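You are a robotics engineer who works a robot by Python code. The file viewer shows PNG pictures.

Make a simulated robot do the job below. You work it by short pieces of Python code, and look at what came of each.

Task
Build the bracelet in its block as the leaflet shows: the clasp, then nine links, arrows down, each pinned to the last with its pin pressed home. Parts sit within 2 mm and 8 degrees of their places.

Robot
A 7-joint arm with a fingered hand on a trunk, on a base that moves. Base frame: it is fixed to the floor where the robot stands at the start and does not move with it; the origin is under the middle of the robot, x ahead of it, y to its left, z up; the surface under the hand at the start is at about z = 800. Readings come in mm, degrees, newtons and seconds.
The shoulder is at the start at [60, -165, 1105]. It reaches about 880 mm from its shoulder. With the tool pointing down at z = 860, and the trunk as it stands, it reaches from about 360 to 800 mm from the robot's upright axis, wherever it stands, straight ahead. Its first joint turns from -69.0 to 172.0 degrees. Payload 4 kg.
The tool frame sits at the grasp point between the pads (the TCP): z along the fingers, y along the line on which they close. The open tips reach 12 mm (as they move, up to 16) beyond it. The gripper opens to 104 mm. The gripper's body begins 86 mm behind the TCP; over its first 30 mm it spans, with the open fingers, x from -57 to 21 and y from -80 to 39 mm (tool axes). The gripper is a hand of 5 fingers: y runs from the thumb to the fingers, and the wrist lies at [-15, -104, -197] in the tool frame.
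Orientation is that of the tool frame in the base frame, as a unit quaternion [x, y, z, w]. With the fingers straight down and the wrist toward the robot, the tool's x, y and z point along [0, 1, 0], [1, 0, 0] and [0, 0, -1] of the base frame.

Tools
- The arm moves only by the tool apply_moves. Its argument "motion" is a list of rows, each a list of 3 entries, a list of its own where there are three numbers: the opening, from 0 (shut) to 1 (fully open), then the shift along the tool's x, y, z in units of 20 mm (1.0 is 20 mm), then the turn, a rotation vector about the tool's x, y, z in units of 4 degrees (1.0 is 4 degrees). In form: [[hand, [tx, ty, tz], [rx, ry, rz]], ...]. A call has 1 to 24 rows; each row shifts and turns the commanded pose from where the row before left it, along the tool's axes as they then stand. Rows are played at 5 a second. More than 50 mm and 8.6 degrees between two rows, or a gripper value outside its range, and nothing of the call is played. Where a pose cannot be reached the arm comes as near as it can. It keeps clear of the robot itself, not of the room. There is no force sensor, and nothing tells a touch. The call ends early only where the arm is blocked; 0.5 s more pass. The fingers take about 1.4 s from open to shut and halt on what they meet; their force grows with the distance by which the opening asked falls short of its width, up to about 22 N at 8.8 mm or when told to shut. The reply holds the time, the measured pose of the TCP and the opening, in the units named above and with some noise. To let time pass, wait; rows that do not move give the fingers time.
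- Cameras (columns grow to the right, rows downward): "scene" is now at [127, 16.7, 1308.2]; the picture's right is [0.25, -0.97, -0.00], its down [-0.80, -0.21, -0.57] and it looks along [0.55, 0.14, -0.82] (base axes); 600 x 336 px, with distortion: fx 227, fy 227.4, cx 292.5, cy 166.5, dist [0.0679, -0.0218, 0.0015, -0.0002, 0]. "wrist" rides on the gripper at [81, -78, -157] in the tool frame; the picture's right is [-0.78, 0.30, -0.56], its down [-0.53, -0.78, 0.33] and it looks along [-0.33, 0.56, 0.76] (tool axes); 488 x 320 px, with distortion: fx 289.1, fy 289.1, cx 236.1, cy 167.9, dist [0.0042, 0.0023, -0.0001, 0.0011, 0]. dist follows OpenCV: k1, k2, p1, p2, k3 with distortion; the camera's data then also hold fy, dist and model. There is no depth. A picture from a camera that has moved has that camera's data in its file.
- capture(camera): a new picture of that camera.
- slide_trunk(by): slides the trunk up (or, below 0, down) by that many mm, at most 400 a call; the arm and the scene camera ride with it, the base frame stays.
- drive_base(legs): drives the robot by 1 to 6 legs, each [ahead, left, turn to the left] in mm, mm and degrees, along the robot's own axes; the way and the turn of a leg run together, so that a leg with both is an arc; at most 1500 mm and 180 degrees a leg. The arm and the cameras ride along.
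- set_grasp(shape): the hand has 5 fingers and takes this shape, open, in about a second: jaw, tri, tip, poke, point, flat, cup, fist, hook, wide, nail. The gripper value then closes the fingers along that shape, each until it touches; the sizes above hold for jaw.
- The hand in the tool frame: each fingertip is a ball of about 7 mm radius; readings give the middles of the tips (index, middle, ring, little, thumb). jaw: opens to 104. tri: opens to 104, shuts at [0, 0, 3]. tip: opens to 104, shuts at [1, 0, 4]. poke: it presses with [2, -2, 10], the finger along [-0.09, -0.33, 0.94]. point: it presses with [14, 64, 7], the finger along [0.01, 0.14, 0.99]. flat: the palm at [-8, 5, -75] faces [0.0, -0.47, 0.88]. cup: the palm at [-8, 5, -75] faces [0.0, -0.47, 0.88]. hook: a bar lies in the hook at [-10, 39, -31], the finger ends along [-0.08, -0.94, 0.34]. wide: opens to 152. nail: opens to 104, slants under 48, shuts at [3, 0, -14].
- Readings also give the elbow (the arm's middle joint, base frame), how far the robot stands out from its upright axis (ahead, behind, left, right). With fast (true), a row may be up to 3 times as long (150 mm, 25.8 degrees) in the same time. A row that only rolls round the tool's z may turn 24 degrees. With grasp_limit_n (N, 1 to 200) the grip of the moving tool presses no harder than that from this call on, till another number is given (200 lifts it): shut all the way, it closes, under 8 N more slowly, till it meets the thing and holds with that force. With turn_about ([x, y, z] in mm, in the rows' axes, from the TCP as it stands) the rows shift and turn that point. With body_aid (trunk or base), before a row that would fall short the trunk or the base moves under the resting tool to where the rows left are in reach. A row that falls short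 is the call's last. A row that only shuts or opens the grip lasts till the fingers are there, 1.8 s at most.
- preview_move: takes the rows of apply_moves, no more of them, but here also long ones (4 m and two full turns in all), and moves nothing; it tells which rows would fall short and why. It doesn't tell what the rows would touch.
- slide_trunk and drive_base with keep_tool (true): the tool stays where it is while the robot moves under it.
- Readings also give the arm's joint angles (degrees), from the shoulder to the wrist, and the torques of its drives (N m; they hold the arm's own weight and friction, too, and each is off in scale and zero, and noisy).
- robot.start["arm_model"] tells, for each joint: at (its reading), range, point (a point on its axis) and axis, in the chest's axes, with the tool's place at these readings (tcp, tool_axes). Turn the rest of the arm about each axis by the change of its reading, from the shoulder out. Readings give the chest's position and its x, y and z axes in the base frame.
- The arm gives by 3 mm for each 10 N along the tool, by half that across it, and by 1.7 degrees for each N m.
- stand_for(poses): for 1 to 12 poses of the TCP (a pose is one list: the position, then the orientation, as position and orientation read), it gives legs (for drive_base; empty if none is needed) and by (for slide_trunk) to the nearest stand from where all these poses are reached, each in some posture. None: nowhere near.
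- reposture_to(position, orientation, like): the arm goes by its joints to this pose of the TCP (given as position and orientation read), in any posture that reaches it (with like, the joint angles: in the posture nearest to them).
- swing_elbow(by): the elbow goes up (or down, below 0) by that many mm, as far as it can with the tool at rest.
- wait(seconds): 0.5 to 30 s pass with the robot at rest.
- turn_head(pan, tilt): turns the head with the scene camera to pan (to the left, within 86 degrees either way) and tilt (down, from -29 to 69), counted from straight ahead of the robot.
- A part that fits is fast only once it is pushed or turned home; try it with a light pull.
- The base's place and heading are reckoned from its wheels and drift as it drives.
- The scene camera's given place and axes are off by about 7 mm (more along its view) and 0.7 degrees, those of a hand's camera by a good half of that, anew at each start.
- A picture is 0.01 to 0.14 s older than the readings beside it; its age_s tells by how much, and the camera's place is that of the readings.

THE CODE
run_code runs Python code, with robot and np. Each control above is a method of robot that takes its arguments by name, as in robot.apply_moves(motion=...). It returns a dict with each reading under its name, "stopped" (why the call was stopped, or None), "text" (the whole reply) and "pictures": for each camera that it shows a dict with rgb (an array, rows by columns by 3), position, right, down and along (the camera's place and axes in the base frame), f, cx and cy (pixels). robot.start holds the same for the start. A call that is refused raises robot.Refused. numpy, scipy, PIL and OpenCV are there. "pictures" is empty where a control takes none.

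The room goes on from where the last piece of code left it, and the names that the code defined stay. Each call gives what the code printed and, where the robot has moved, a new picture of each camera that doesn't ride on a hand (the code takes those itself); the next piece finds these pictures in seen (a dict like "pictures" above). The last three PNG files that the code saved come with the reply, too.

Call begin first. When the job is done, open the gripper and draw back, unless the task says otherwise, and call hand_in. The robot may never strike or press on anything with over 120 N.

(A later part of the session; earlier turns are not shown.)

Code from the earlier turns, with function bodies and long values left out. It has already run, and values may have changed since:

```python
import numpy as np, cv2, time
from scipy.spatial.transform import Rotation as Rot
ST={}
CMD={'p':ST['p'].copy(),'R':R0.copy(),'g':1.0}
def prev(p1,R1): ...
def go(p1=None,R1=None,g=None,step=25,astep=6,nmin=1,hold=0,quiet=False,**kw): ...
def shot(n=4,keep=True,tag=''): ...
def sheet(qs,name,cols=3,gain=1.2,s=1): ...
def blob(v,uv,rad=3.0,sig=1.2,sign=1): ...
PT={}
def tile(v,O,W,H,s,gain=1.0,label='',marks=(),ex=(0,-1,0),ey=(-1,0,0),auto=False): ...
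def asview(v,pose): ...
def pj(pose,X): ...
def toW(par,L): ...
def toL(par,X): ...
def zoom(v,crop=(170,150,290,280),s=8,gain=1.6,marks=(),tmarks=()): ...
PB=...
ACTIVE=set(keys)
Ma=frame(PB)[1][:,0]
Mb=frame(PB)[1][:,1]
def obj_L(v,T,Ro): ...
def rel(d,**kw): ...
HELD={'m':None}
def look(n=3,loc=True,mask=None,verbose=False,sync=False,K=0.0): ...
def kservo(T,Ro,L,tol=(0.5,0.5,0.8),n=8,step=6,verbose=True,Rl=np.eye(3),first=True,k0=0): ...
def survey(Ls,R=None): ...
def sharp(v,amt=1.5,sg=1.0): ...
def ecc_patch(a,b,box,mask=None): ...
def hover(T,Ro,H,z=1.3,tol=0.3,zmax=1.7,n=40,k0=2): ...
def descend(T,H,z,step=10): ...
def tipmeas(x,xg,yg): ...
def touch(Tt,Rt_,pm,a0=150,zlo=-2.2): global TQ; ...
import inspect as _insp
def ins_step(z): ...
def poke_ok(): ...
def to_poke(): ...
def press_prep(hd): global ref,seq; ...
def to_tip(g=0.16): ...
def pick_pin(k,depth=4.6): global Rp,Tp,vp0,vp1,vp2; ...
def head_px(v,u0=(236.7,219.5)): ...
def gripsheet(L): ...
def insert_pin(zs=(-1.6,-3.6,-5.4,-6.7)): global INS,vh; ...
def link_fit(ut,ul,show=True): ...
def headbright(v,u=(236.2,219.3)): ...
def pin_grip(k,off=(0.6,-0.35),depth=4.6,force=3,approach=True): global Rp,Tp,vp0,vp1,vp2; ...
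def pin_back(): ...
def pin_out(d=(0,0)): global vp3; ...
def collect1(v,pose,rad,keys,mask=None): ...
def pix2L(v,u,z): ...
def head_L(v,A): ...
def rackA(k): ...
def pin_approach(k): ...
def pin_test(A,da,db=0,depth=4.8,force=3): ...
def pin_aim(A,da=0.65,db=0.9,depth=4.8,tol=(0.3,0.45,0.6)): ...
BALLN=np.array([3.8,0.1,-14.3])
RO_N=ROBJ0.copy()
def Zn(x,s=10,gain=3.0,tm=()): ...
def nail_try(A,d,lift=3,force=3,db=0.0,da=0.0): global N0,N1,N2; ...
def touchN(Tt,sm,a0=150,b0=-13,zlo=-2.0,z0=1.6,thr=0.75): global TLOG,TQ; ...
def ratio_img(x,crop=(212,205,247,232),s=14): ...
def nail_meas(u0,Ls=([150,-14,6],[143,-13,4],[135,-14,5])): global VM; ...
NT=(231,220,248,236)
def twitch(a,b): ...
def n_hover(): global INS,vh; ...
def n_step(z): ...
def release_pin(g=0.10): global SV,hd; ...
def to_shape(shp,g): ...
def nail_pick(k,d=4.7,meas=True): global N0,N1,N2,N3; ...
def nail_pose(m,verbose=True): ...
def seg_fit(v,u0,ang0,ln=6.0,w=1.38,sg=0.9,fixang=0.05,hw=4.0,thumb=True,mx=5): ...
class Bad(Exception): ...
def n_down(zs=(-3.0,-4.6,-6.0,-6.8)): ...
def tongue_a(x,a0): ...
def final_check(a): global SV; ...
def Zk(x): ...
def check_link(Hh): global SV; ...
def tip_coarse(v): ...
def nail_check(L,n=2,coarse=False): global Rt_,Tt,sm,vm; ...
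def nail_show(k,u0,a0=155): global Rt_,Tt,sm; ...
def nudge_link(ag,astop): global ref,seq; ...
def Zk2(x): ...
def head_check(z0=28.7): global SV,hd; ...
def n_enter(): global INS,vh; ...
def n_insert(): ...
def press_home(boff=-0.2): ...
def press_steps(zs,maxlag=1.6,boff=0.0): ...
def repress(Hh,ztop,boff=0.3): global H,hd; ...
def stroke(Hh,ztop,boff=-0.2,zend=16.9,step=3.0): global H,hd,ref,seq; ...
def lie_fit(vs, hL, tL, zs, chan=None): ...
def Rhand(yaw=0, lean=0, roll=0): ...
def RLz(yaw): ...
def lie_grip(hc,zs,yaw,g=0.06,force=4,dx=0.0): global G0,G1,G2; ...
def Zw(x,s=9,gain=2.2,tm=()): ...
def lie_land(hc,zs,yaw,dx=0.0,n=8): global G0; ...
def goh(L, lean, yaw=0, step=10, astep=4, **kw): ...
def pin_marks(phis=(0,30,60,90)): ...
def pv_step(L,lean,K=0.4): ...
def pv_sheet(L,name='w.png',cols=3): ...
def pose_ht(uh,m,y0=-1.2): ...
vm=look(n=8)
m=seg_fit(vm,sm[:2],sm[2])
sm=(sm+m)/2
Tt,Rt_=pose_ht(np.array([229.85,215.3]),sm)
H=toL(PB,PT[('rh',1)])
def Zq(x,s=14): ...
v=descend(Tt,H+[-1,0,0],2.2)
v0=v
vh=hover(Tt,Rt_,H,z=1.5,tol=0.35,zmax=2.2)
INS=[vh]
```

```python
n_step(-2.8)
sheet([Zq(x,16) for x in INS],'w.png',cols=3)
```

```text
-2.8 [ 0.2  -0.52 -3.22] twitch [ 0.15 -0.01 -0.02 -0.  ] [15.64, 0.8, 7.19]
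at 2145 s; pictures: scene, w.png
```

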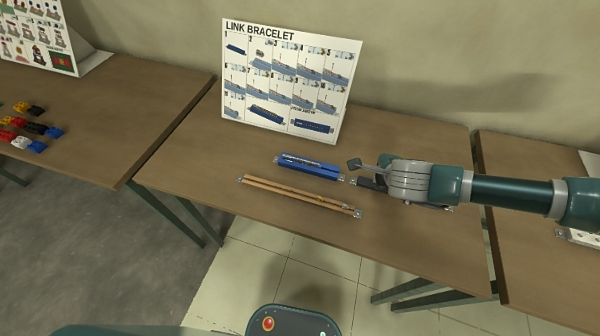

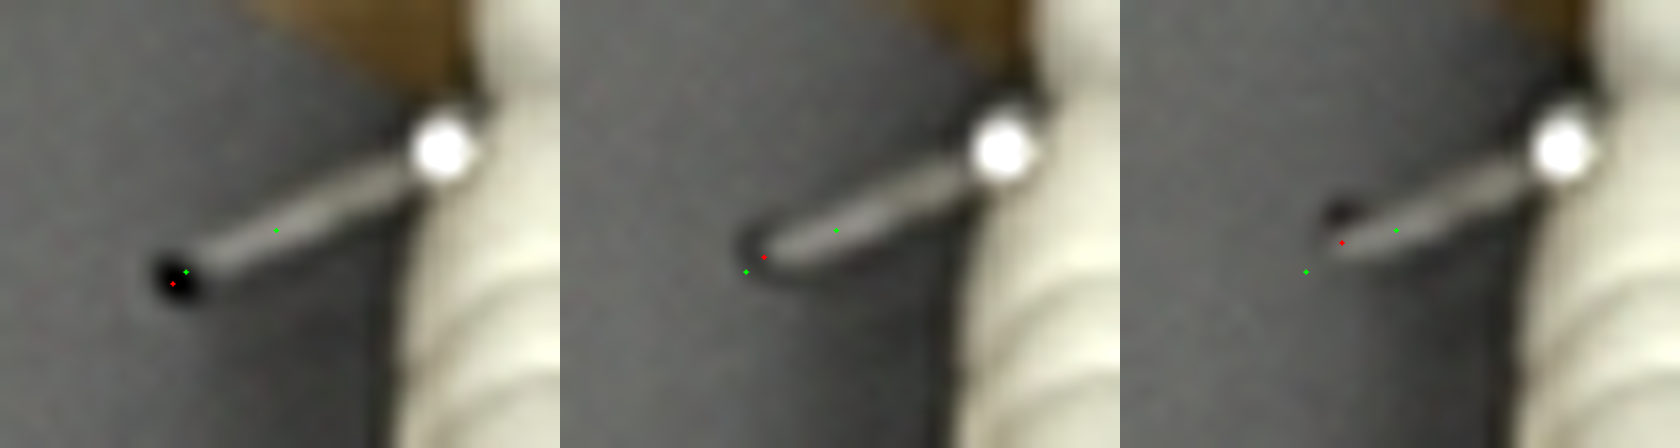

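```python
H0_=H.copy();H=H0_+[0,0.3,0]
n_step(-4.4);n_step(-5.8)
H=H0_
sheet([Zq(x,16) for x in INS[-3:]],'w.png',cols=3)
```

```text
-4.4 [-0.05 -0.17 -4.37] twitch [ 0.19  0.07 -0.06  0.05] [15.66, 1.43, 7.04]
-5.8 [ 0.01 -0.25 -6.17] twitch [ 0.2   0.   -0.06  0.06] [14.99, 0.72, 7.48]
at 2147 s; pictures: scene, w.png
```

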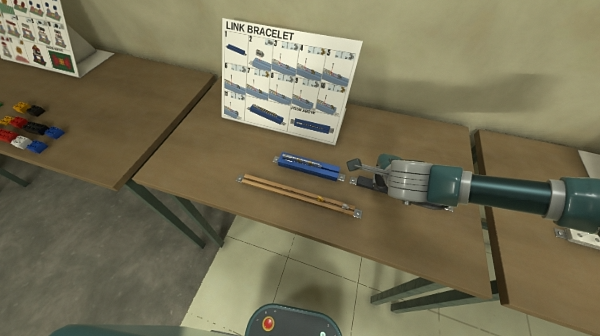

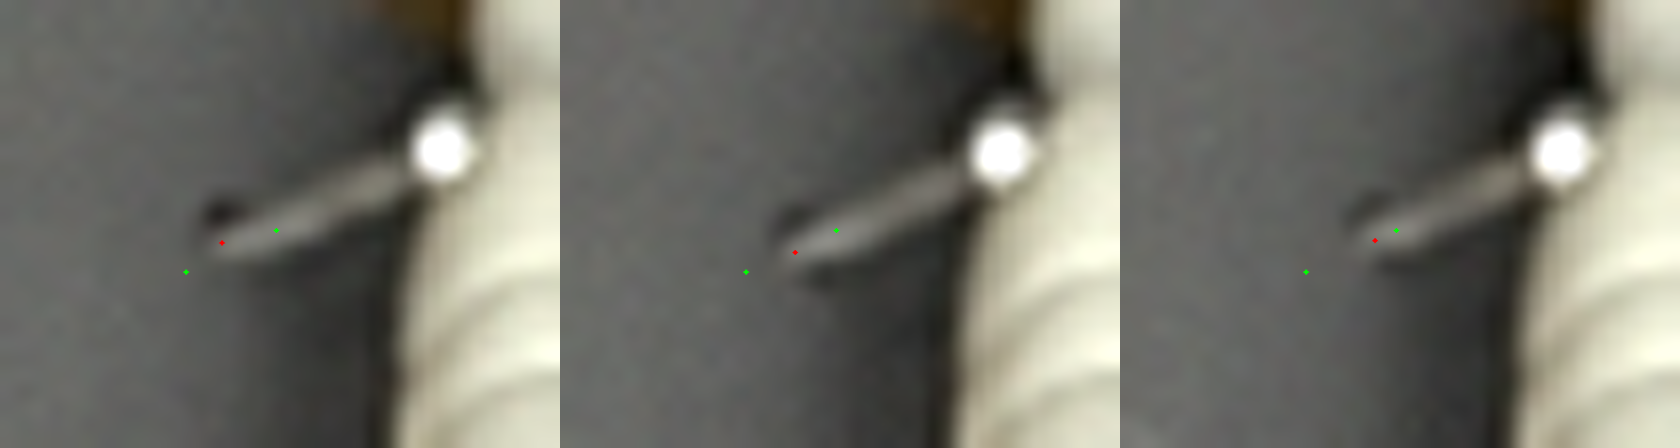

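```python
print(rackA(1))
go(g=0.12,hold=2,quiet=True);HELD['m']=None
va=look(n=4)
rel([0,0,10],step=3);vb=look(n=4);rel([0,0,15],step=5);vc=look(n=4)
sheet([zoom(sharp(x,1),crop=(180,195,260,255),s=7,gain=2.8,marks=[toW(PB,H),toW(PB,rackA(1))]) for x in (va,vb,vc)],'w.png',cols=3)
```

```text
[273.59  -0.6    6.25]
at 2152 s; pictures: scene, w.png
```

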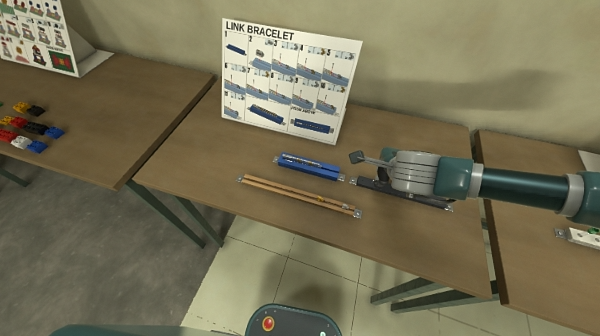

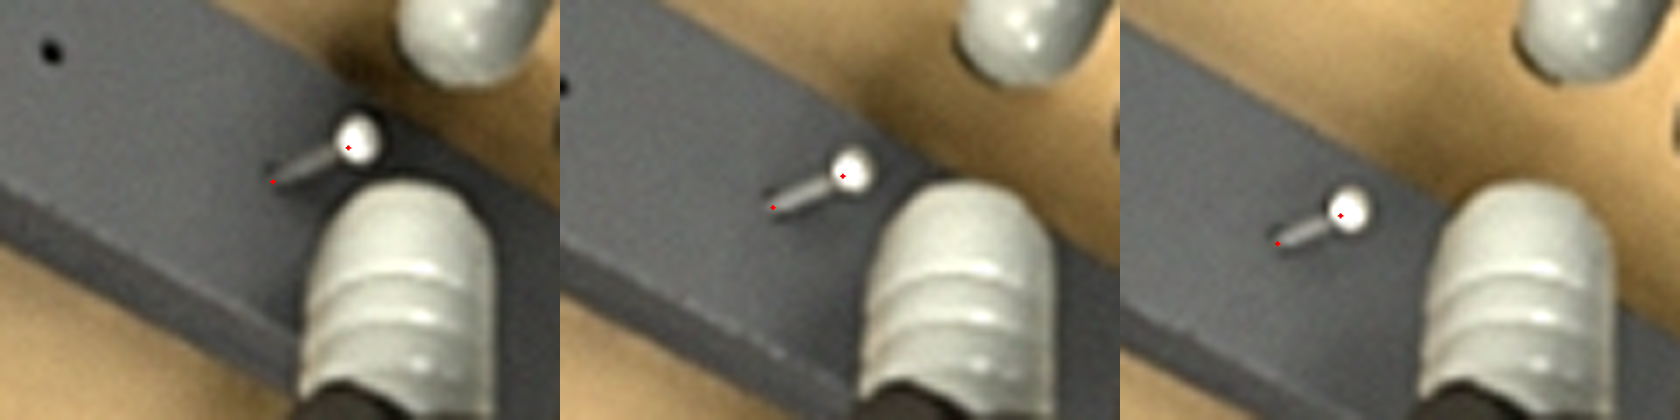

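```python
rel([0,0,25],step=10)
ACTIVE.add(('pin',1)) if False else None
SB=survey([(92,-30,42),(70,-50,42),(110,-10,42),(60,-20,42)])
sheet([tile(asview(v,v['pose']),toW(PB,[25,-3,1.4]),70,44,12,ex=Ma,ey=-Mb,auto=True,marks=[toW(PB,[11,-7.5,1.4]),toW(PB,[33,-7.5,1.4])]) for v in SB],'w.png',cols=2)
fB=lie_fit(SB,[11,-7.5],[33,-7.5],0)
```

```text
[[2.04, 5.16, 30.95, 5.32], [2.02, 5.49, 41.97, 6.31], [2.02, 4.6, 33.25, 4.99], [2.46, 4.86, 32.95, 5.01]]
at 2160 s; pictures: scene, w.png
```

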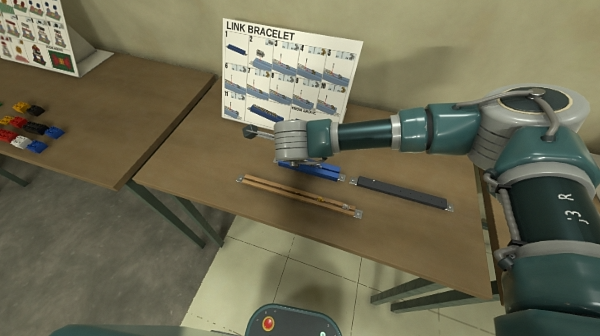

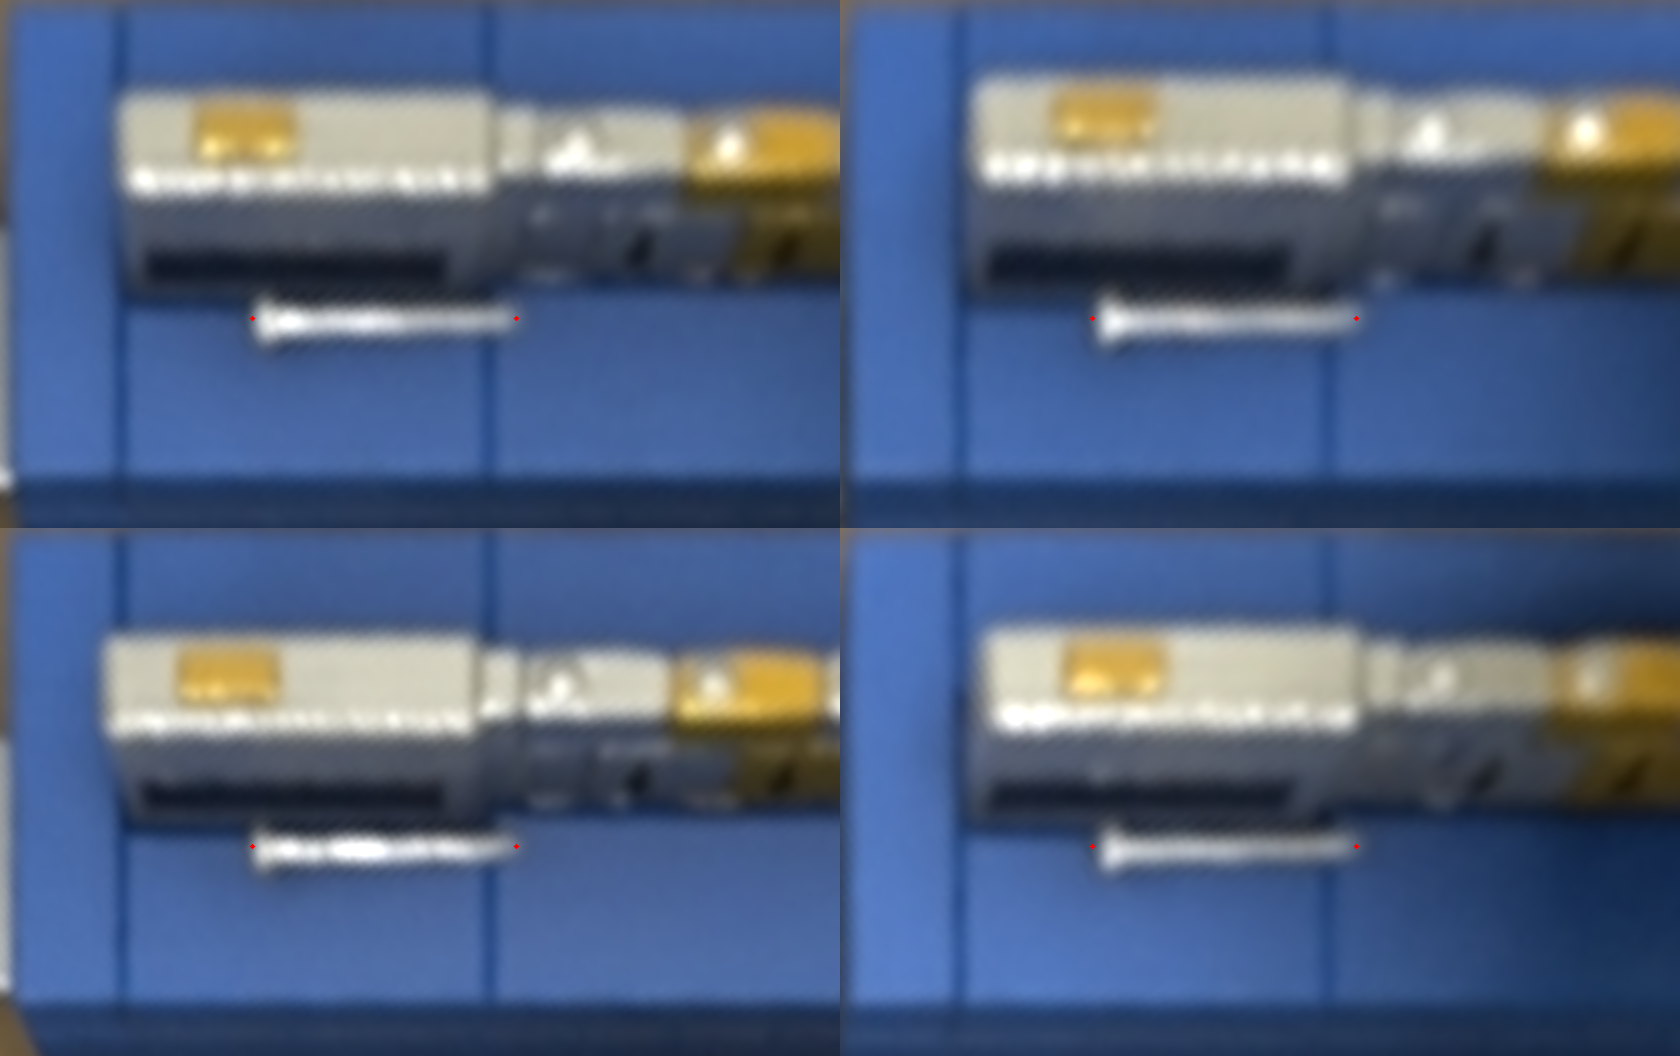

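```python
r=ST['r'];print(np.array(r['fingertips']),r['joint angles'] if 'joint angles' in r else r.keys())
print([ (j['range']) for j in robot.start['arm_model']['joints']] if 'joints' in robot.start['arm_model'] else robot.start['arm_model'])
for yaw in (-120,-90,-60,-30,30,60,90,120):
    R=Rhand(yaw,0);P=toW(PB,[22,-11,30])-R@BALLN
    print(yaw,prev(P,R)[:330])
```

```text
[[  2.8  13.9 -12.8]
 [ -9.3  -3.9 -46.7]
 [-25.1  -7.6 -56.3]
 [-36.1  -7.7 -62.5]
 [  2.  -13.5 -15.6]] [84.7, 17.5, -107.1, 106.2, -137.3, 83.2, -72.1]
{'at': [127.13, 33.24, -94.3, 107.06, -91.23, 85.95, -106.16], 'range': [[-66.0, 170.0], [-23.0, 147.0], [-147.0, 147.0], [2.0, 144.0], [-164.0, 164.0], [-115.0, 115.0], [-172.0, 172.0]], 'point': [[57.3, -92.8, 0.2], [57.3, -162.8, 0.4], [125.2, -218.7, 52.1], [293.2, -332.2, 178.3], [335.8, -239.6, 200.8], [393.3, -31.1, 224.5], [426.5, -31.2, 180.7]], 'axis': [[0.0, -1.0, 0.0019], [0.6055, -0.0016, -0.7958], [0.6656, -0.5472, 0.5075], [-0.5711, 0.0642, 0.8183], [0.2639, 0.9584, 0.109], [-0.7648, 0.2768, -0.5817], [0.6049, -0.0023, -0.7963]], 'slides': [False, False, False, False, False, False, False], 'tcp': [498.5, -16.6, 27.6], 'tool_axes': [[0.0001, 1.0, -0.0028], [1.0, -0.0001, 0.0038], [0.0038, -0.0028, -1.0]]}
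-120 every row is in reach
fingertips at the last pose, as now bent (base frame): [[427.0, 199.0, 850.0], [428.0, 220.0, 884.0], [417.0, 232.0, 893.0], [409.0, 240.0, 899.0], [443.0, 220.0, 852.0]]
-90 every row is in reach
fingertips at the last pose, as now bent (base frame): [[433.0, 196.0, 850.0], [423.0, 214.0, 884.0], [408.0, 220.0, 893.0], [397.0, 223.0, 899.0], [436.0, 223.0, 852.0]]
-60 every row is in reach
fingertips at the last pose, as now bent (base frame): [[439.0, 196.0, 850.0], [422.0, 208.0, 884.0], [406.0, 205.0, 893.0], [395.0, 202.0, 899.0], [429.0, 221.0, 852.0]]
-30 every row is in reach
fingertips at the last pose, as now bent (base frame): [[445.0, 200.0, 850.0], [424.0, 201.0, 884.0], [412.0, 191.0, 893.0], [404.0, 183.0, 899.0], [423.0, 216.0, 852.0]]
30 every row is in reach
fingertips at the last pose, as now bent (base frame): [[448.0, 212.0, 850.0], [436.0, 195.0, 884.0], [439.0, 179.0, 894.0], [442.0, 168.0, 900.0], [423.0, 202.0, 852.0]]
60 every row is in reach
fingertips at the last pose, as now bent (base frame): [[444.0, 218.0, 850.0], [443.0, 197.0, 884.0], [453.0, 185.0, 894.0], [461.0, 177.0, 900.0], [428.0, 196.0, 852.0]]
90 would fall short: row 9, 10 (row 9: joint 7 at its end (1 is at the shoulder); short by 2.0 mm and 5.0 degrees; another posture of the arm reaches the last pose; with body_aid the robot looks for a place from which the rows are in reach)
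fingertips at the last pose, as now bent (base frame): [[438.0, 221.0, 850.0], [447.0, 202.0
120 would fall short: row 7, 8, 9, 10 (row 7: joint 7 at its end (1 is at the shoulder); short by 4.0 mm and 8.0 degrees; another posture of the arm reaches the last pose; with body_aid the robot looks for a place from which the rows are in reach)
fingertips at the last pose, as now bent (base frame): [[432.0, 221.0, 850.0], [449.0,
at 2160 s; pictures: scene
```

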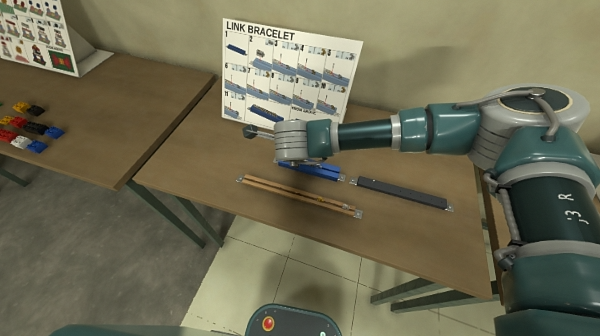

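```python
for nm in ['N0','N1','N3','G0']:
    x=globals()[nm];print(nm,x['tips'][[0,4]].ravel(),x['w'])
print(INS[0]['tips'][[0,4]].ravel(),INS[0]['w'])
sc=seen['scene']
import cv2
Kc=np.array([[227,0,292.5],[0,227.4,166.5],[0,0,1]]);dc=np.array([0.0679,-0.0218,0.0015,-0.0002,0])
def sray(u):
    x=cv2.undistortPoints(np.array([[u]],float),Kc,dc)[0,0];return np.array(sc['right'])*x[0]+np.array(sc['down'])*x[1]+np.array(sc['along'])
zt=toW(PB,[0,0,-20.67])[2]
for u in [(221,118),(337,146),(240,183),(356,217),(277,163)]:
    r=sray(u);X=np.array(sc['position'])+r*(zt-sc['position'][2])/r[2];print(u,toL(PB,X).round(0))
for yaw in (-150,-180):
    R=Rhand(yaw,0);P=toW(PB,[22,-11,30])-R@BALLN
    print(yaw,prev(P,R)[:230])
print(ACTIVE)
```

```text
N0 [  2.3  13.2 -13.9   2.3 -14.1 -14.7] 12.2
N1 [  3.7   5.3 -13.4   2.5  -8.2 -15.3] 0.0
N3 [  4.2   4.5 -14.5   2.5  -8.2 -15.3] 0.0
G0 [  2.9  10.4 -13.6   3.5 -10.8 -14.6] 6.8
[  3.2   3.7 -13.8   3.3  -7.2 -16.1] 0.0
(221, 118) [-297.  120.  -21.]
(337, 146) [139. 128. -21.]
(240, 183) [-106. -109.  -21.]
(356, 217) [ 244. -102.  -21.]
(277, 163) [-27.  -4. -21.]
-150 every row is in reach
fingertips at the last pose, as now bent (base frame): [[423.0, 205.0, 850.0], [435.0, 222.0, 884.0], [432.0, 238.0, 893.0], [429.0, 249.0, 899.0], [448.0, 215.0, 852.0]]
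-180 every row is in reach
fingertips at the last pose, as now bent (base frame): [[423.0, 211.0, 850.0], [442.0, 220.0, 884.0], [447.0, 236.0, 893.0], [450.0, 246.0, 899.0], [450.0, 208.0, 852.0]]
{('lf', 8), ('lf', 14), ('lf', 11), ('lf', 17), ('top', 6), ('rh', 4), ('rh', 7), ('lf', 1), ('lf', 7), ('lf', 4), ('lf', 10), ('lf', 13), ('lf', 16), ('lf', 22), ('top', 8), ('rh', 3), ('tng', 6), ('rh', 0), ('rh', 6), ('lf', 0), ('lf', 3), ('lf', 6), ('lf', 12), ('lf', 9), ('lf', 15), ('lf', 18), ('tng', 8), ('rh', 2), ('rh', 8), ('rh', 5), ('lf', 2), ('lf', 5)}
at 2160 s; pictures: scene
```

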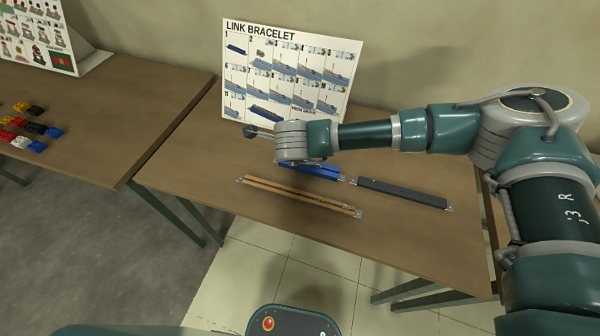

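```python
HELD['m']=None
go(g=0.14,hold=3,quiet=True)
tp=np.mean([shot(n=1,keep=False)['tips'] for i in range(4)],0);print(tp[[0,4]])
TH=tp[4].copy();IX=tp[0].copy()
Rr=Rot.from_euler('x',8,degrees=True).as_matrix()
v=kservo(TH,RO_N,[21,-13,35],tol=(1,1,1),n=3,step=12,Rl=Rr)
v=kservo(TH,RO_N,[21,-13,22],tol=(1,0.8,1),n=4,step=5,Rl=Rr,first=False)
print('index',obj_L(v,IX,RO_N)[0].round(1))
def Zr(x,s=8): return zoom(sharp(x,1),crop=(190,180,290,260),s=s,gain=2.2,tmarks=[TH,IX],marks=[toW(PB,[12,-7.7,1.5]),toW(PB,[33,-7.5,0.9])])
sheet([Zr(v)],'w.png',cols=1)
```

```text
[[  2.9  13.9 -13.4]
 [  2.1 -14.9 -15.1]]
 servo [[0.08, 0.48, 0.45]] rot [ 8.1 -0.2 -0.2] sd [0.06 0.07 0.13]
 servo [[1.82, -0.55, 0.91], [0.56, -0.21, -0.52]] rot [ 8.1 -0.2 -0.2] sd [0.06 0.08 0.13]
index [20.9 15.5 23.8]
at 2167 s; pictures: scene, w.png
```

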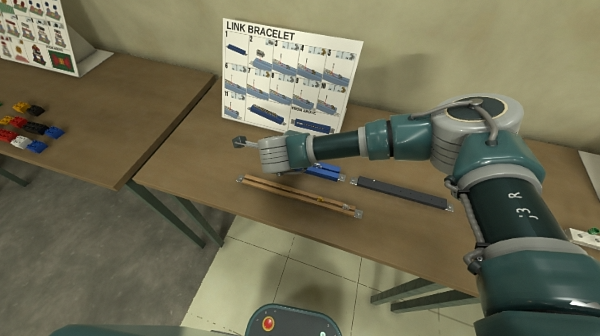

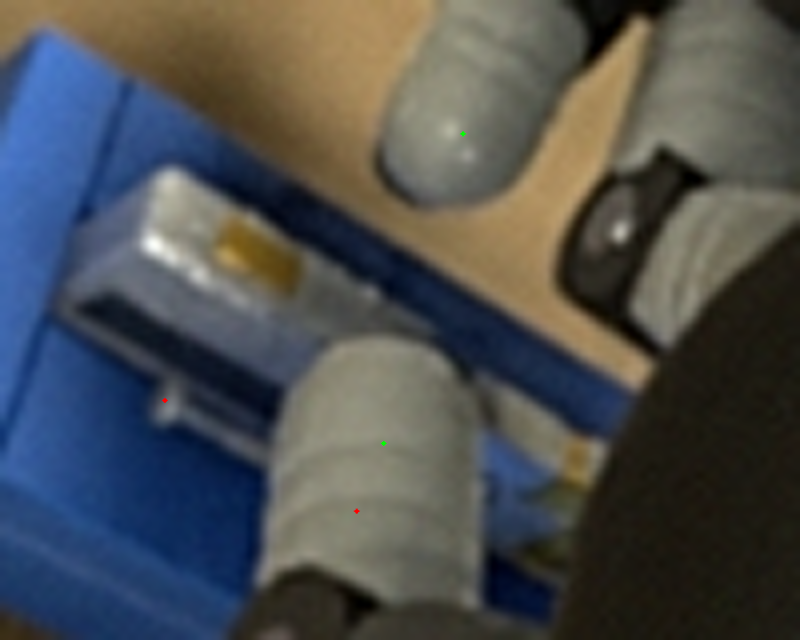

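```python
v=kservo(TH,RO_N,[21,-13.2,12.0],tol=(1,0.6,0.7),n=6,step=3,Rl=Rr,first=False,k0=1);vr=look(n=5);RK=[vr]
for b in (-12.4,-11.6,-10.9):
    go(toW(PB,[21,b,12])-vr['Rt']@TH,step=2,quiet=True);x=look(n=5);RK.append(x)
    print(b,obj_L(x,TH,RO_N)[0].round(2),'tw',twitch(vr,x).round(2),x['tips'][4],x['tq'][:4])
sheet([Zr(x) for x in RK],'w.png',cols=2)
```

```text
 servo [[-0.73, -0.12, -1.29], [-1.22, 0.48, -0.21], [0.1, -0.47, -0.66]] rot [ 8.1 -0.2 -0.2] sd [0.06 0.09 0.13]
-12.4 [ 20.65 -11.94  11.36] tw [-0.69  0.96 -0.43  0.61] [  2.1 -14.9 -15.1] [19.61, -0.41, 7.76, 0.77]
-11.6 [ 21.62 -11.89  11.75] tw [-0.79  1.16 -0.46  0.43] [  2.1 -14.9 -15.1] [20.19, -0.35, 7.96, 0.84]
-10.9 [ 21.24 -11.22  12.72] tw [-1.11  1.62 -0.83  0.46] [  2.1 -14.9 -15.1] [20.3, -0.57, 7.66, 0.64]
at 2174 s; pictures: scene, w.png
```

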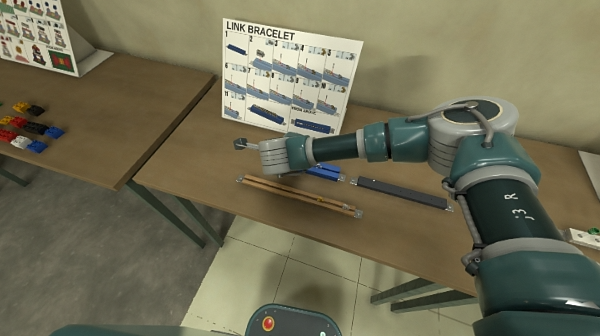

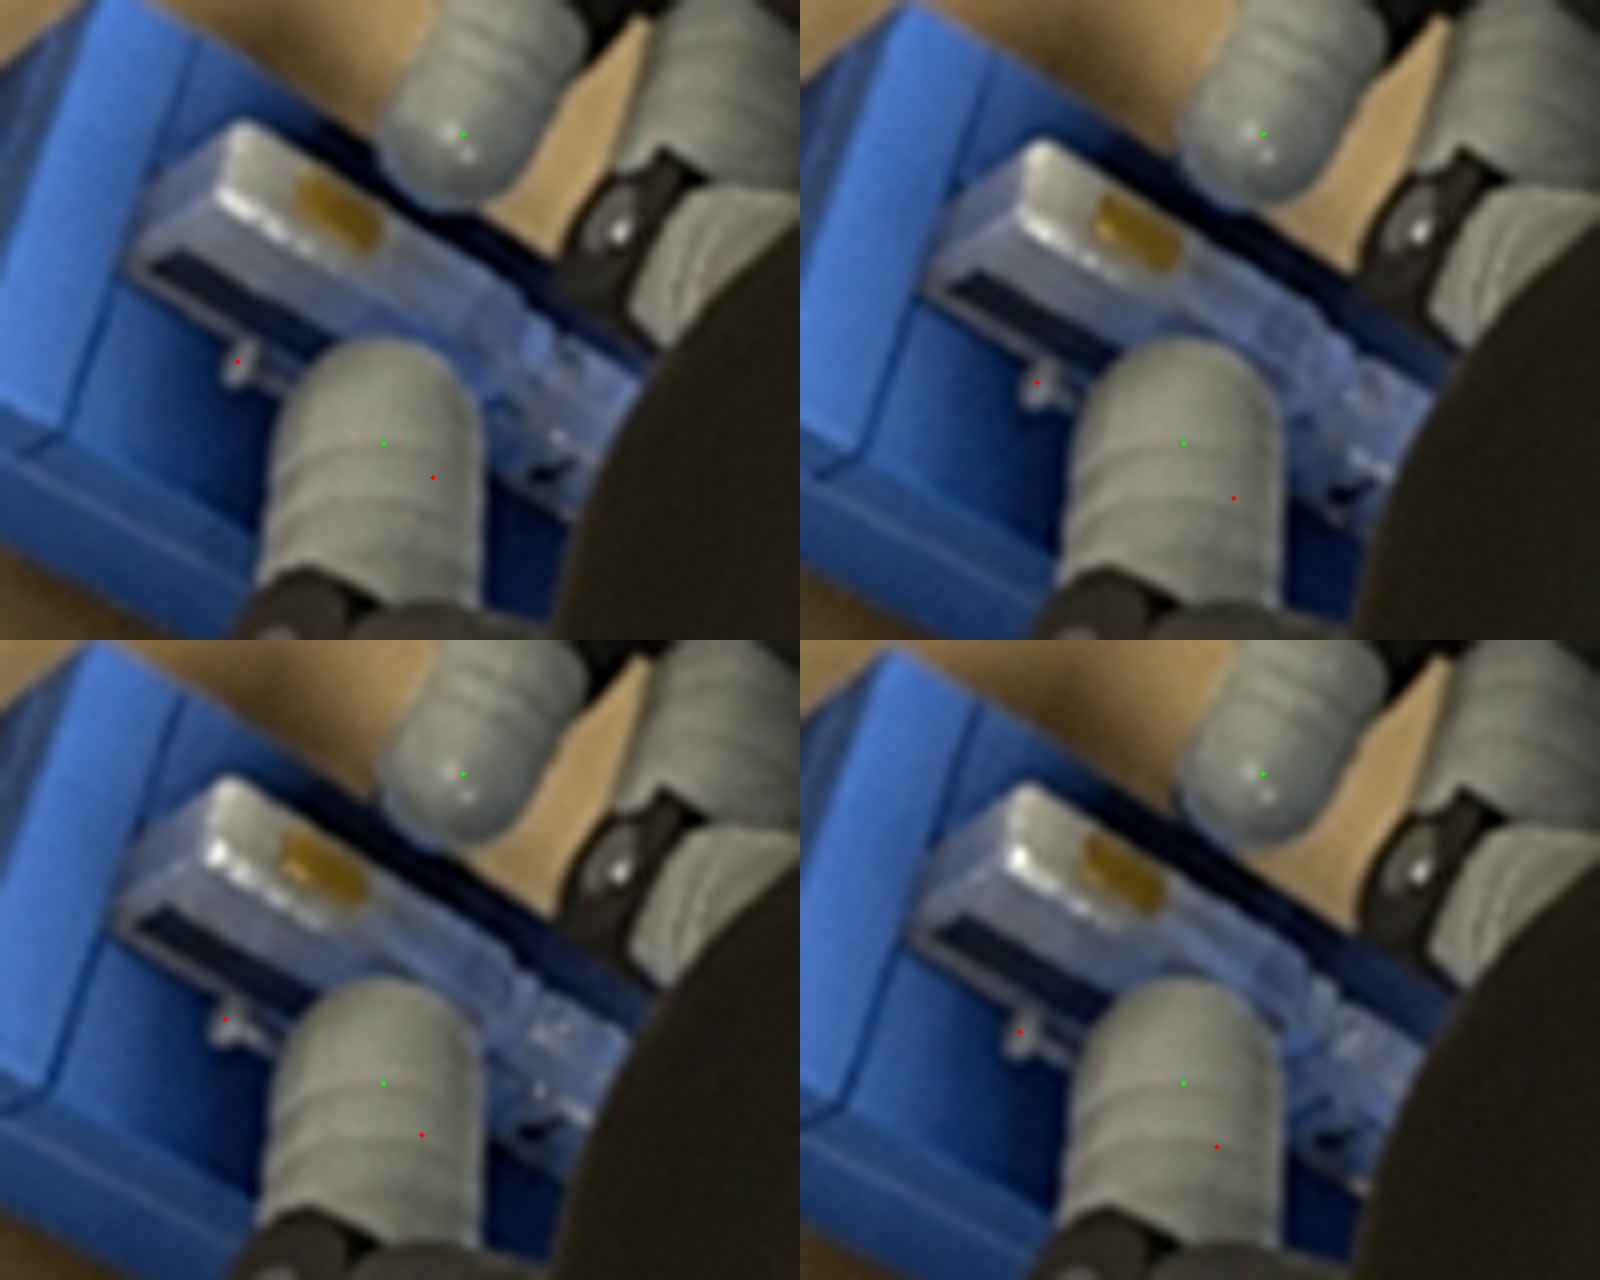

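```python
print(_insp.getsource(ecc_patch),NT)
THP=(228,232,247,256)
def thw(a,b):
    try: return ecc_patch(a,b,THP)
    except Exception as e: return np.array([np.nan]*2)
print([thw(vr,x).round(2) for x in RK])
for b in (-10.2,):
    go(toW(PB,[21,b,11.5])-vr['Rt']@TH,step=2,quiet=True);x=look(n=5);RK.append(x)
    print(b,obj_L(x,TH,RO_N)[0].round(2),'tw',thw(vr,x).round(2),x['tips'][4],x['tq'][:4])
sheet([Zr(x) for x in (RK[0],RK[-1])],'w.png',cols=2)
```

```text
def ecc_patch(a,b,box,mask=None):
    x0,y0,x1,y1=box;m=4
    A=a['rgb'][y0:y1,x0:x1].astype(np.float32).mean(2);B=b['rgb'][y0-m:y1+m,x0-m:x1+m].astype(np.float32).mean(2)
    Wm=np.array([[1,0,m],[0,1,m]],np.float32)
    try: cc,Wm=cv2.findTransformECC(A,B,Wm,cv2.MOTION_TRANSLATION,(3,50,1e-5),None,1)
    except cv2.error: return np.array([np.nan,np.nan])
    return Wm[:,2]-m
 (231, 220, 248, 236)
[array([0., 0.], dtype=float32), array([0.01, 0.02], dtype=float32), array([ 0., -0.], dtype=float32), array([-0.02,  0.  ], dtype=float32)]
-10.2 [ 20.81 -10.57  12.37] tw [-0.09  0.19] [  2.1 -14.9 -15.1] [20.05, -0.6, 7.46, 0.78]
at 2175 s; pictures: scene, w.png
```

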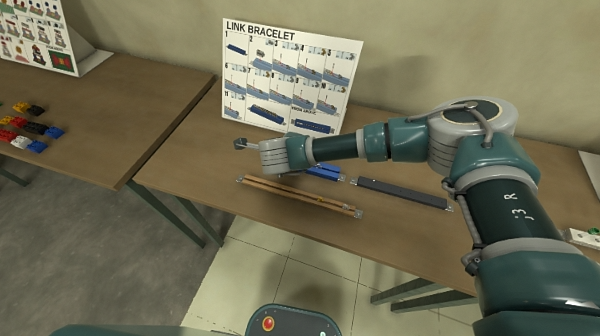

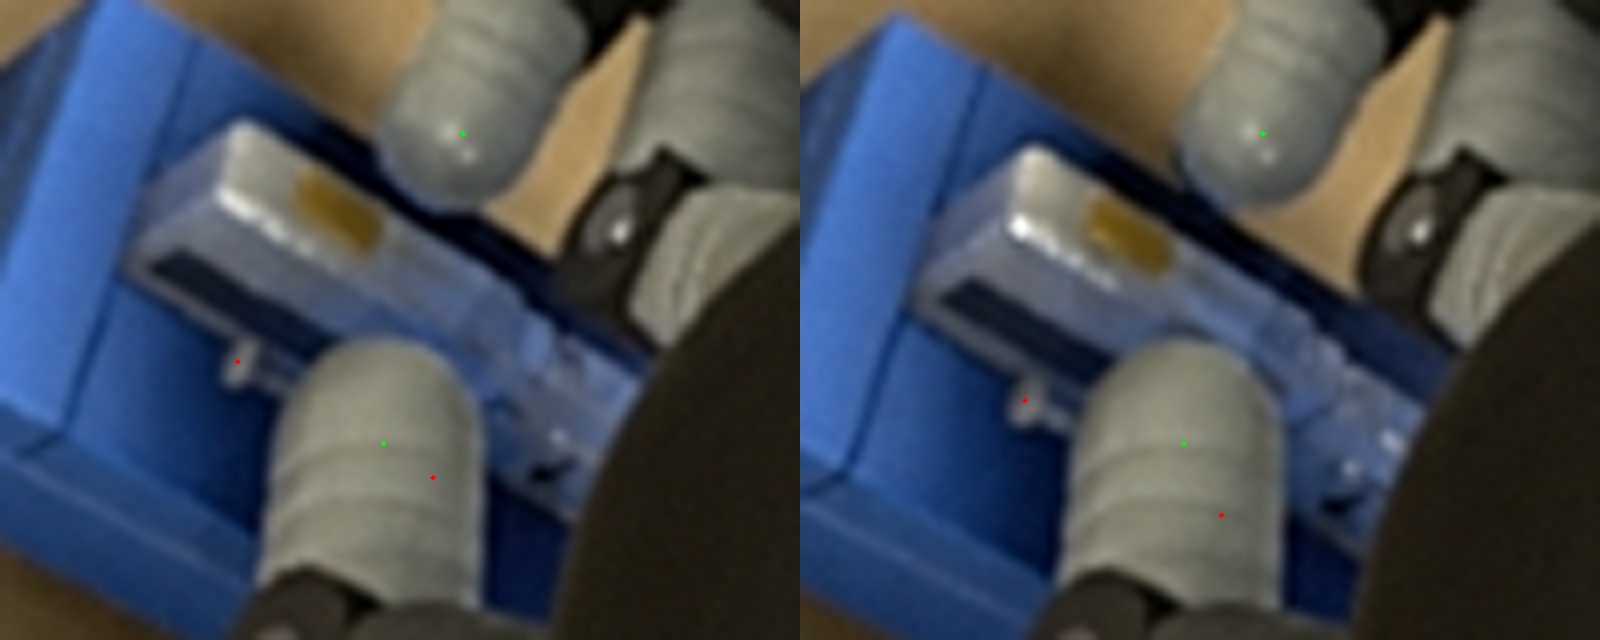

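```python
def headB(x,g):
    b=blob(x,pj(x['pose'],toW(PB,g)),4.0,sig=1.6,sign=-1);return None if not b else pix2L(x,b[:2],1.6).round(2)
gB=np.array([12,-7.7,1.6]);print(headB(vr,gB),headB(RK[-1],gB))
for z in (10.5,9.5,8.7,8.0,7.4):
    go(toW(PB,[21,-10.5,z])-vr['Rt']@TH,step=1.5,quiet=True);x=look(n=5);RK.append(x);l=obj_L(x,TH,RO_N)[0];tw=thw(vr,x)
    print(z,l.round(2),'tw',tw.round(2),x['tips'][4],x['tq'][:4],headB(x,gB))
    if l[2]<8.3 or tw[0]>0.3: break
sheet([Zr(x) for x in RK[-2:]],'w.png',cols=2)
```

```text
[12.33 -7.99  1.6 ] [12.5  -8.19  1.6 ]
10.5 [ 20.84 -10.92  11.03] tw [-0.06  0.2 ] [  2.1 -14.9 -15.1] [20.05, -0.73, 7.55, 0.8] [12.29 -8.46  1.6 ]
9.5 [21.35 -9.97 10.69] tw [-0.08  0.34] [  2.1 -14.9 -15.1] [20.06, -0.32, 7.47, 0.56] [12.57 -8.04  1.6 ]
8.7 [ 21.41 -10.34   9.99] tw [ 0.   -0.26] [  3. -15. -15.] [19.64, -0.16, 7.12, 0.92] [12.75 -8.07  1.6 ]
8.0 [ 21.58 -10.64   9.99] tw [-0.18 -0.83] [  3. -15. -15.] [18.28, -0.32, 6.54, 0.53] [12.48 -8.23  1.6 ]
7.4 [ 21.13 -10.09  10.28] tw [ 0.24 -0.17] [  1.7 -15.  -15.3] [17.67, -0.36, 5.76, 0.15] [12.24 -8.26  1.6 ]
at 2180 s; pictures: scene, w.png
```

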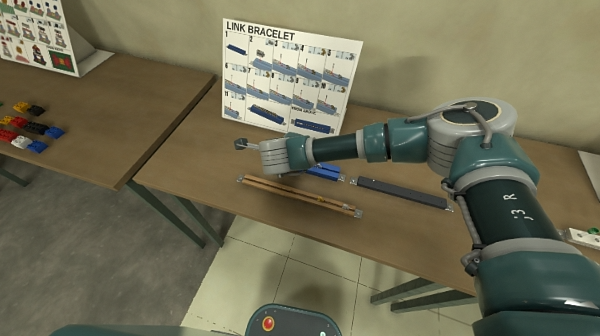

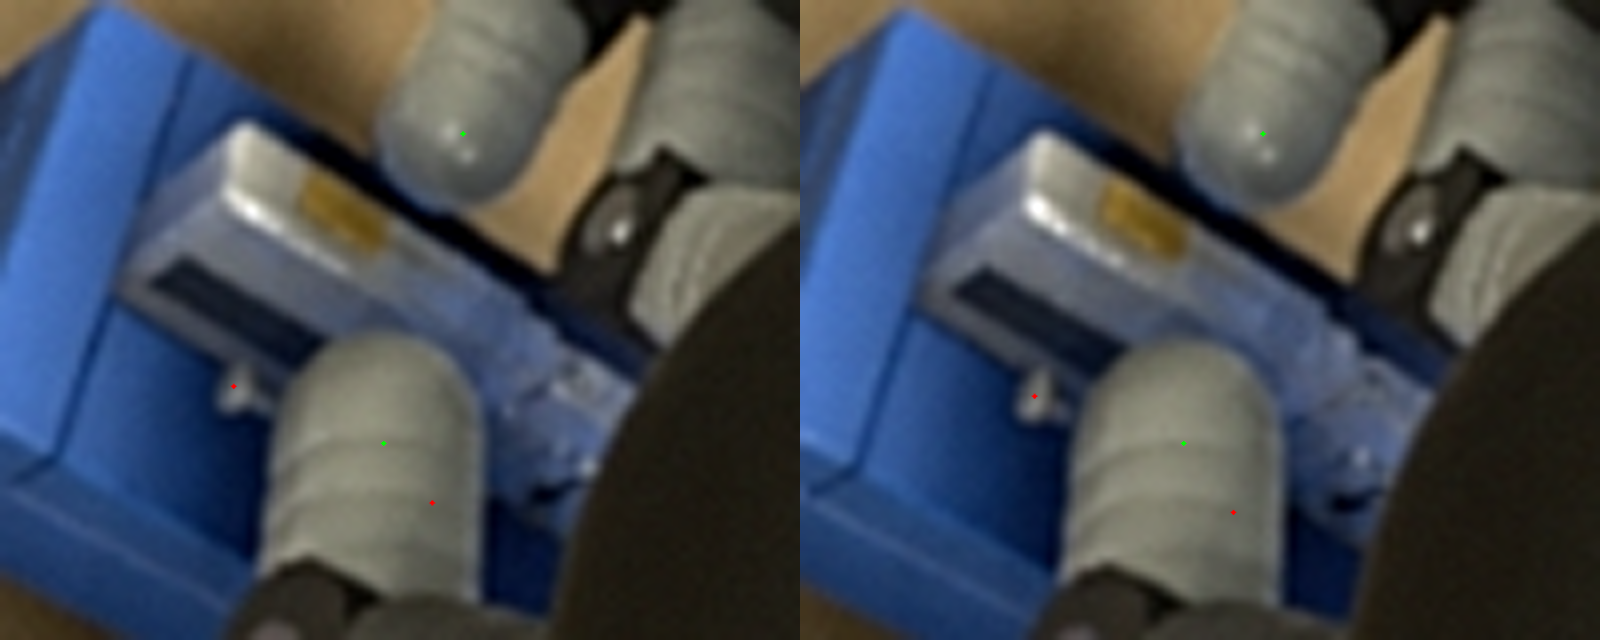

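```python
for b,z in ((-10.8,8.6),(-11.8,8.6),(-12.8,8.6)):
    go(toW(PB,[21,b,z])-vr['Rt']@TH,step=1.0,quiet=True);x=look(n=5);RK.append(x);l=obj_L(x,TH,RO_N)[0];tw=thw(vr,x)
    print(b,z,l.round(2),'tw',tw.round(2),x['tips'][4],x['tq'][:4],headB(x,gB))
sheet([Zr(x) for x in RK[-2:]],'w.png',cols=2)
```

```text
-10.8 8.6 [ 21.37 -10.34  10.7 ] tw [-1.36  1.24] [  2.6 -16.2 -14.9] [19.25, -1.28, 7.27, 0.83] [12.1  -8.87  1.6 ]
-11.8 8.6 [ 21.55 -11.29  10.07] tw [-0.67 -0.48] [  3.6 -15.3 -15.5] [18.72, -0.91, 6.99, 0.71] [12.57 -8.86  1.6 ]
-12.8 8.6 [ 21.75 -12.84   9.95] tw [-0.79  0.52] [  3.5 -15.7 -14.3] [19.76, -0.73, 7.36, 0.73] [12.56 -9.99  1.6 ]
at 2184 s; pictures: scene, w.png
```

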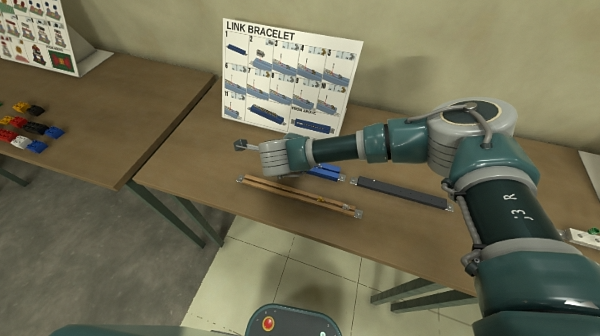

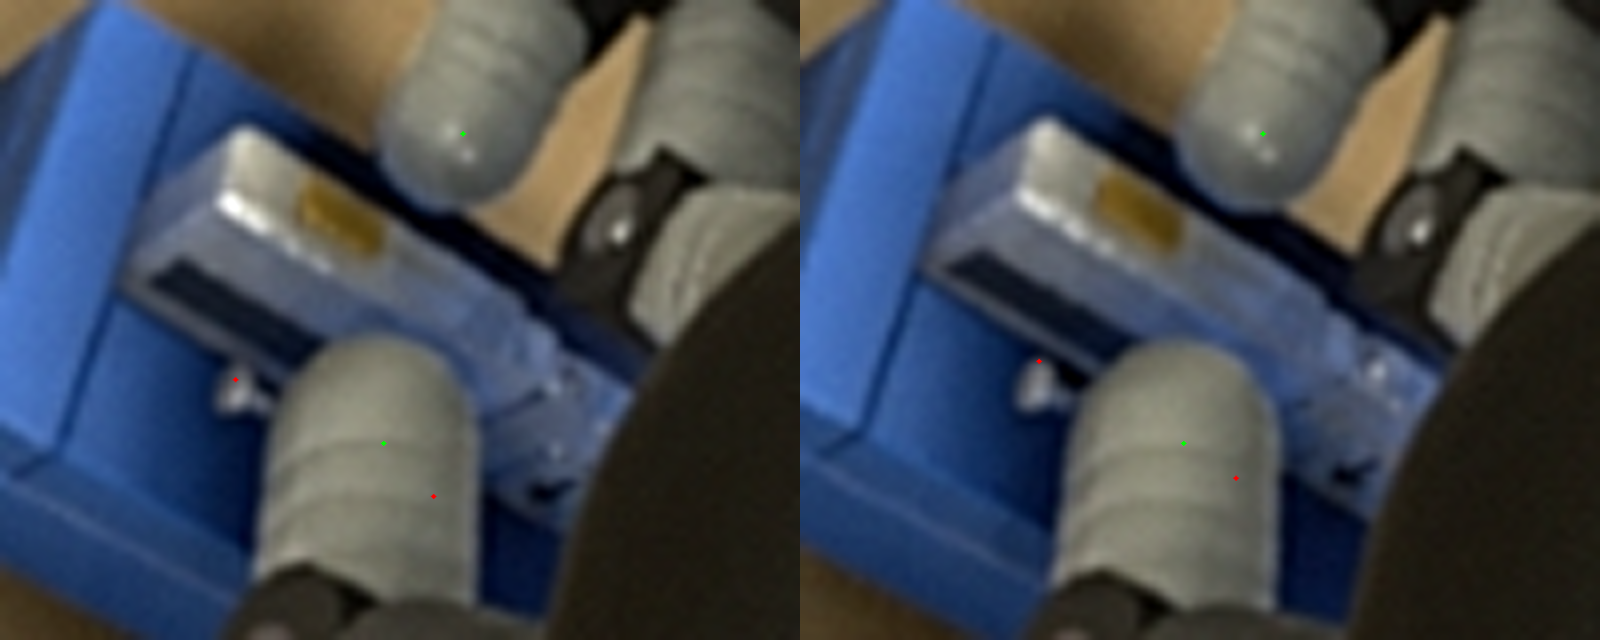

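```python
go(toW(PB,[21,-13.0,13])-vr['Rt']@TH,step=1.0,quiet=True);x=look(n=5);print(headB(x,gB+[0,-2,0]))
go(toW(PB,[21,-13.0,32])-vr['Rt']@TH,step=5,quiet=True)
go(toW(PB,[50,-20,32])-vr['Rt']@TH,step=10,quiet=True);x=look(n=5,K=0.5)
def showB(vs,c=(22,-9),marks=()): sheet([tile(asview(v,v['pose']),toW(PB,[c[0],c[1],1.4]),50,32,16,ex=Ma,ey=-Mb,auto=True,marks=[toW(PB,m) for m in marks]) for v in vs],'w.png',cols=2)
showB([x],marks=([12,-7.7,1.4],[33,-7.5,1.4],[12,-12,1.4],[33,-12,1.4]))
```

```text
[12.86 -9.9   1.6 ]
at 2188 s; pictures: scene, w.png
```

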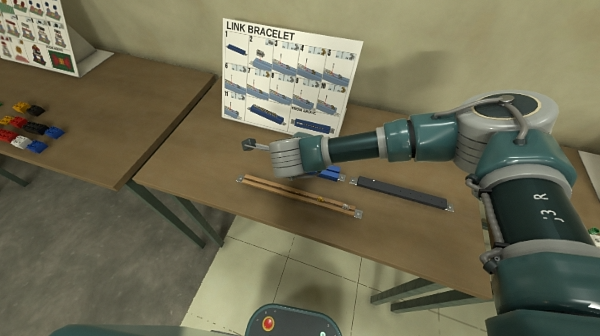

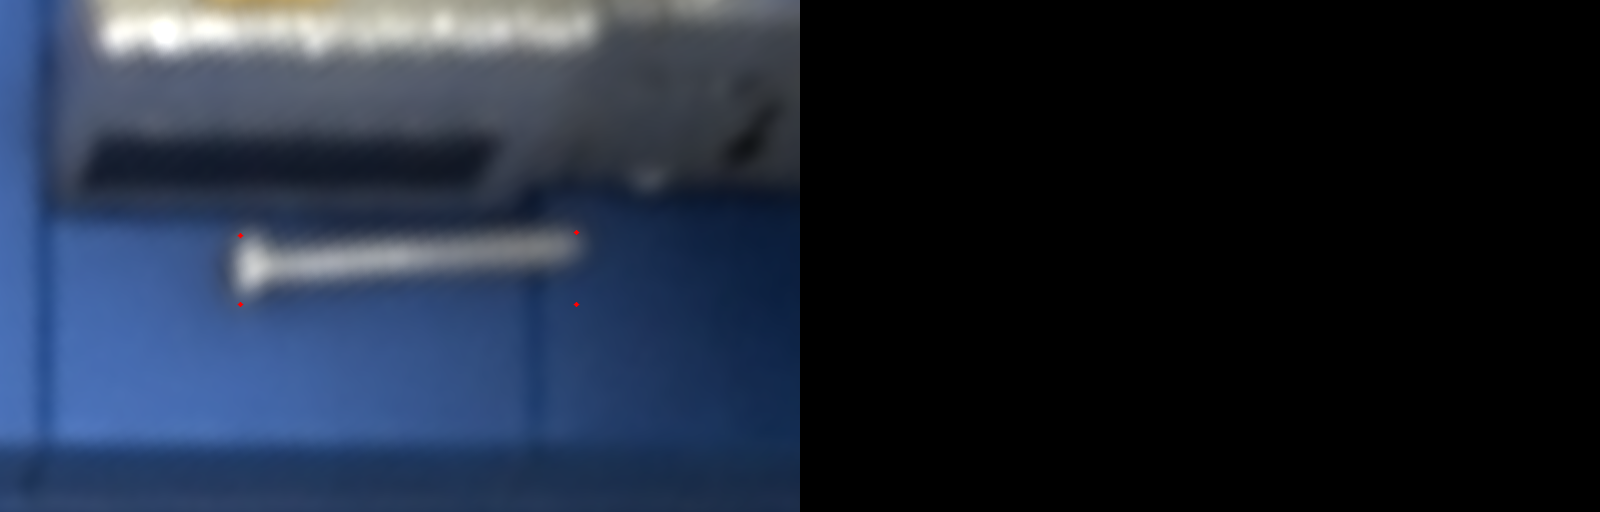

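```python
def roll_pin(a,b0,b1,gB):
    global vr
    v=kservo(TH,RO_N,[a,min(b0,-12.5),26],tol=(1,1,1),n=2,step=10,Rl=Rr,verbose=False)
    v=kservo(TH,RO_N,[a,min(b0,-12.0),12.5],tol=(1,0.7,0.8),n=5,step=3,Rl=Rr,first=False,k0=1,verbose=False)
    v=kservo(TH,RO_N,[a,b0,12.0],tol=(1,0.5,0.8),n=5,step=3,Rl=Rr,first=False,k0=2,verbose=False);vr=look(n=5);t0=vr['tq'][0]
    print('start',obj_L(vr,TH,RO_N)[0].round(2),t0,headB(vr,gB))
    for z in (10.3,9.4,8.6):
        go(toW(PB,[a,b0,z])-vr['Rt']@TH,step=1.0,quiet=True);x=look(n=4);l=obj_L(x,TH,RO_N)[0];h=headB(x,gB);print(z,l.round(2),x['tq'][0],h)
    for b in np.linspace(b0,b1,int(np.ceil(abs(b1-b0)/1.0))+1)[1:]:
        go(toW(PB,[a,b,8.6])-vr['Rt']@TH,step=1.0,quiet=True);x=look(n=4);l=obj_L(x,TH,RO_N)[0];h=headB(x,gB);print(round(b,1),l.round(2),x['tq'][0],h)
        if h is not None: gB=h
    go(toW(PB,[a,b1,13])-vr['Rt']@TH,step=1.0,quiet=True)
    go(toW(PB,[a,b1,32])-vr['Rt']@TH,step=5,quiet=True)
    go(toW(PB,[50,-20,32])-vr['Rt']@TH,step=10,quiet=True);x=look(n=5,K=0.5)
    showB([x],marks=([12,-7.7,1.4],[33,-7.5,1.4],[12,-12,1.4],[33,-12,1.4]));return x
x=roll_pin(22,-10.9,-14.6,np.array([12.7,-9.9,1.6]))
```

```text
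start [ 22.15 -11.25  11.85] 20.24 [ 12.28 -10.15   1.6 ]
10.3 [ 22.12 -10.49  10.35] 19.92 [12.11 -9.45  1.6 ]
9.4 [21.82 -9.81 10.25] 18.73 [12.01 -9.65  1.6 ]
8.6 [ 21.83 -10.27   9.95] 18.17 [11.95 -9.31  1.6 ]
-11.8 [ 22.16 -11.14  10.08] 17.51 [11.74 -9.66  1.6 ]
-12.8 [ 22.13 -10.94   9.88] 17.28 [ 11.79 -10.15   1.6 ]
-13.7 [ 22.7  -13.37   9.2 ] 18.42 [ 12.36 -12.32   1.6 ]
-14.6 [ 22.74 -15.     9.08] 18.23 [ 11.99 -10.61   1.6 ]
at 2210 s; pictures: scene, w.png
```

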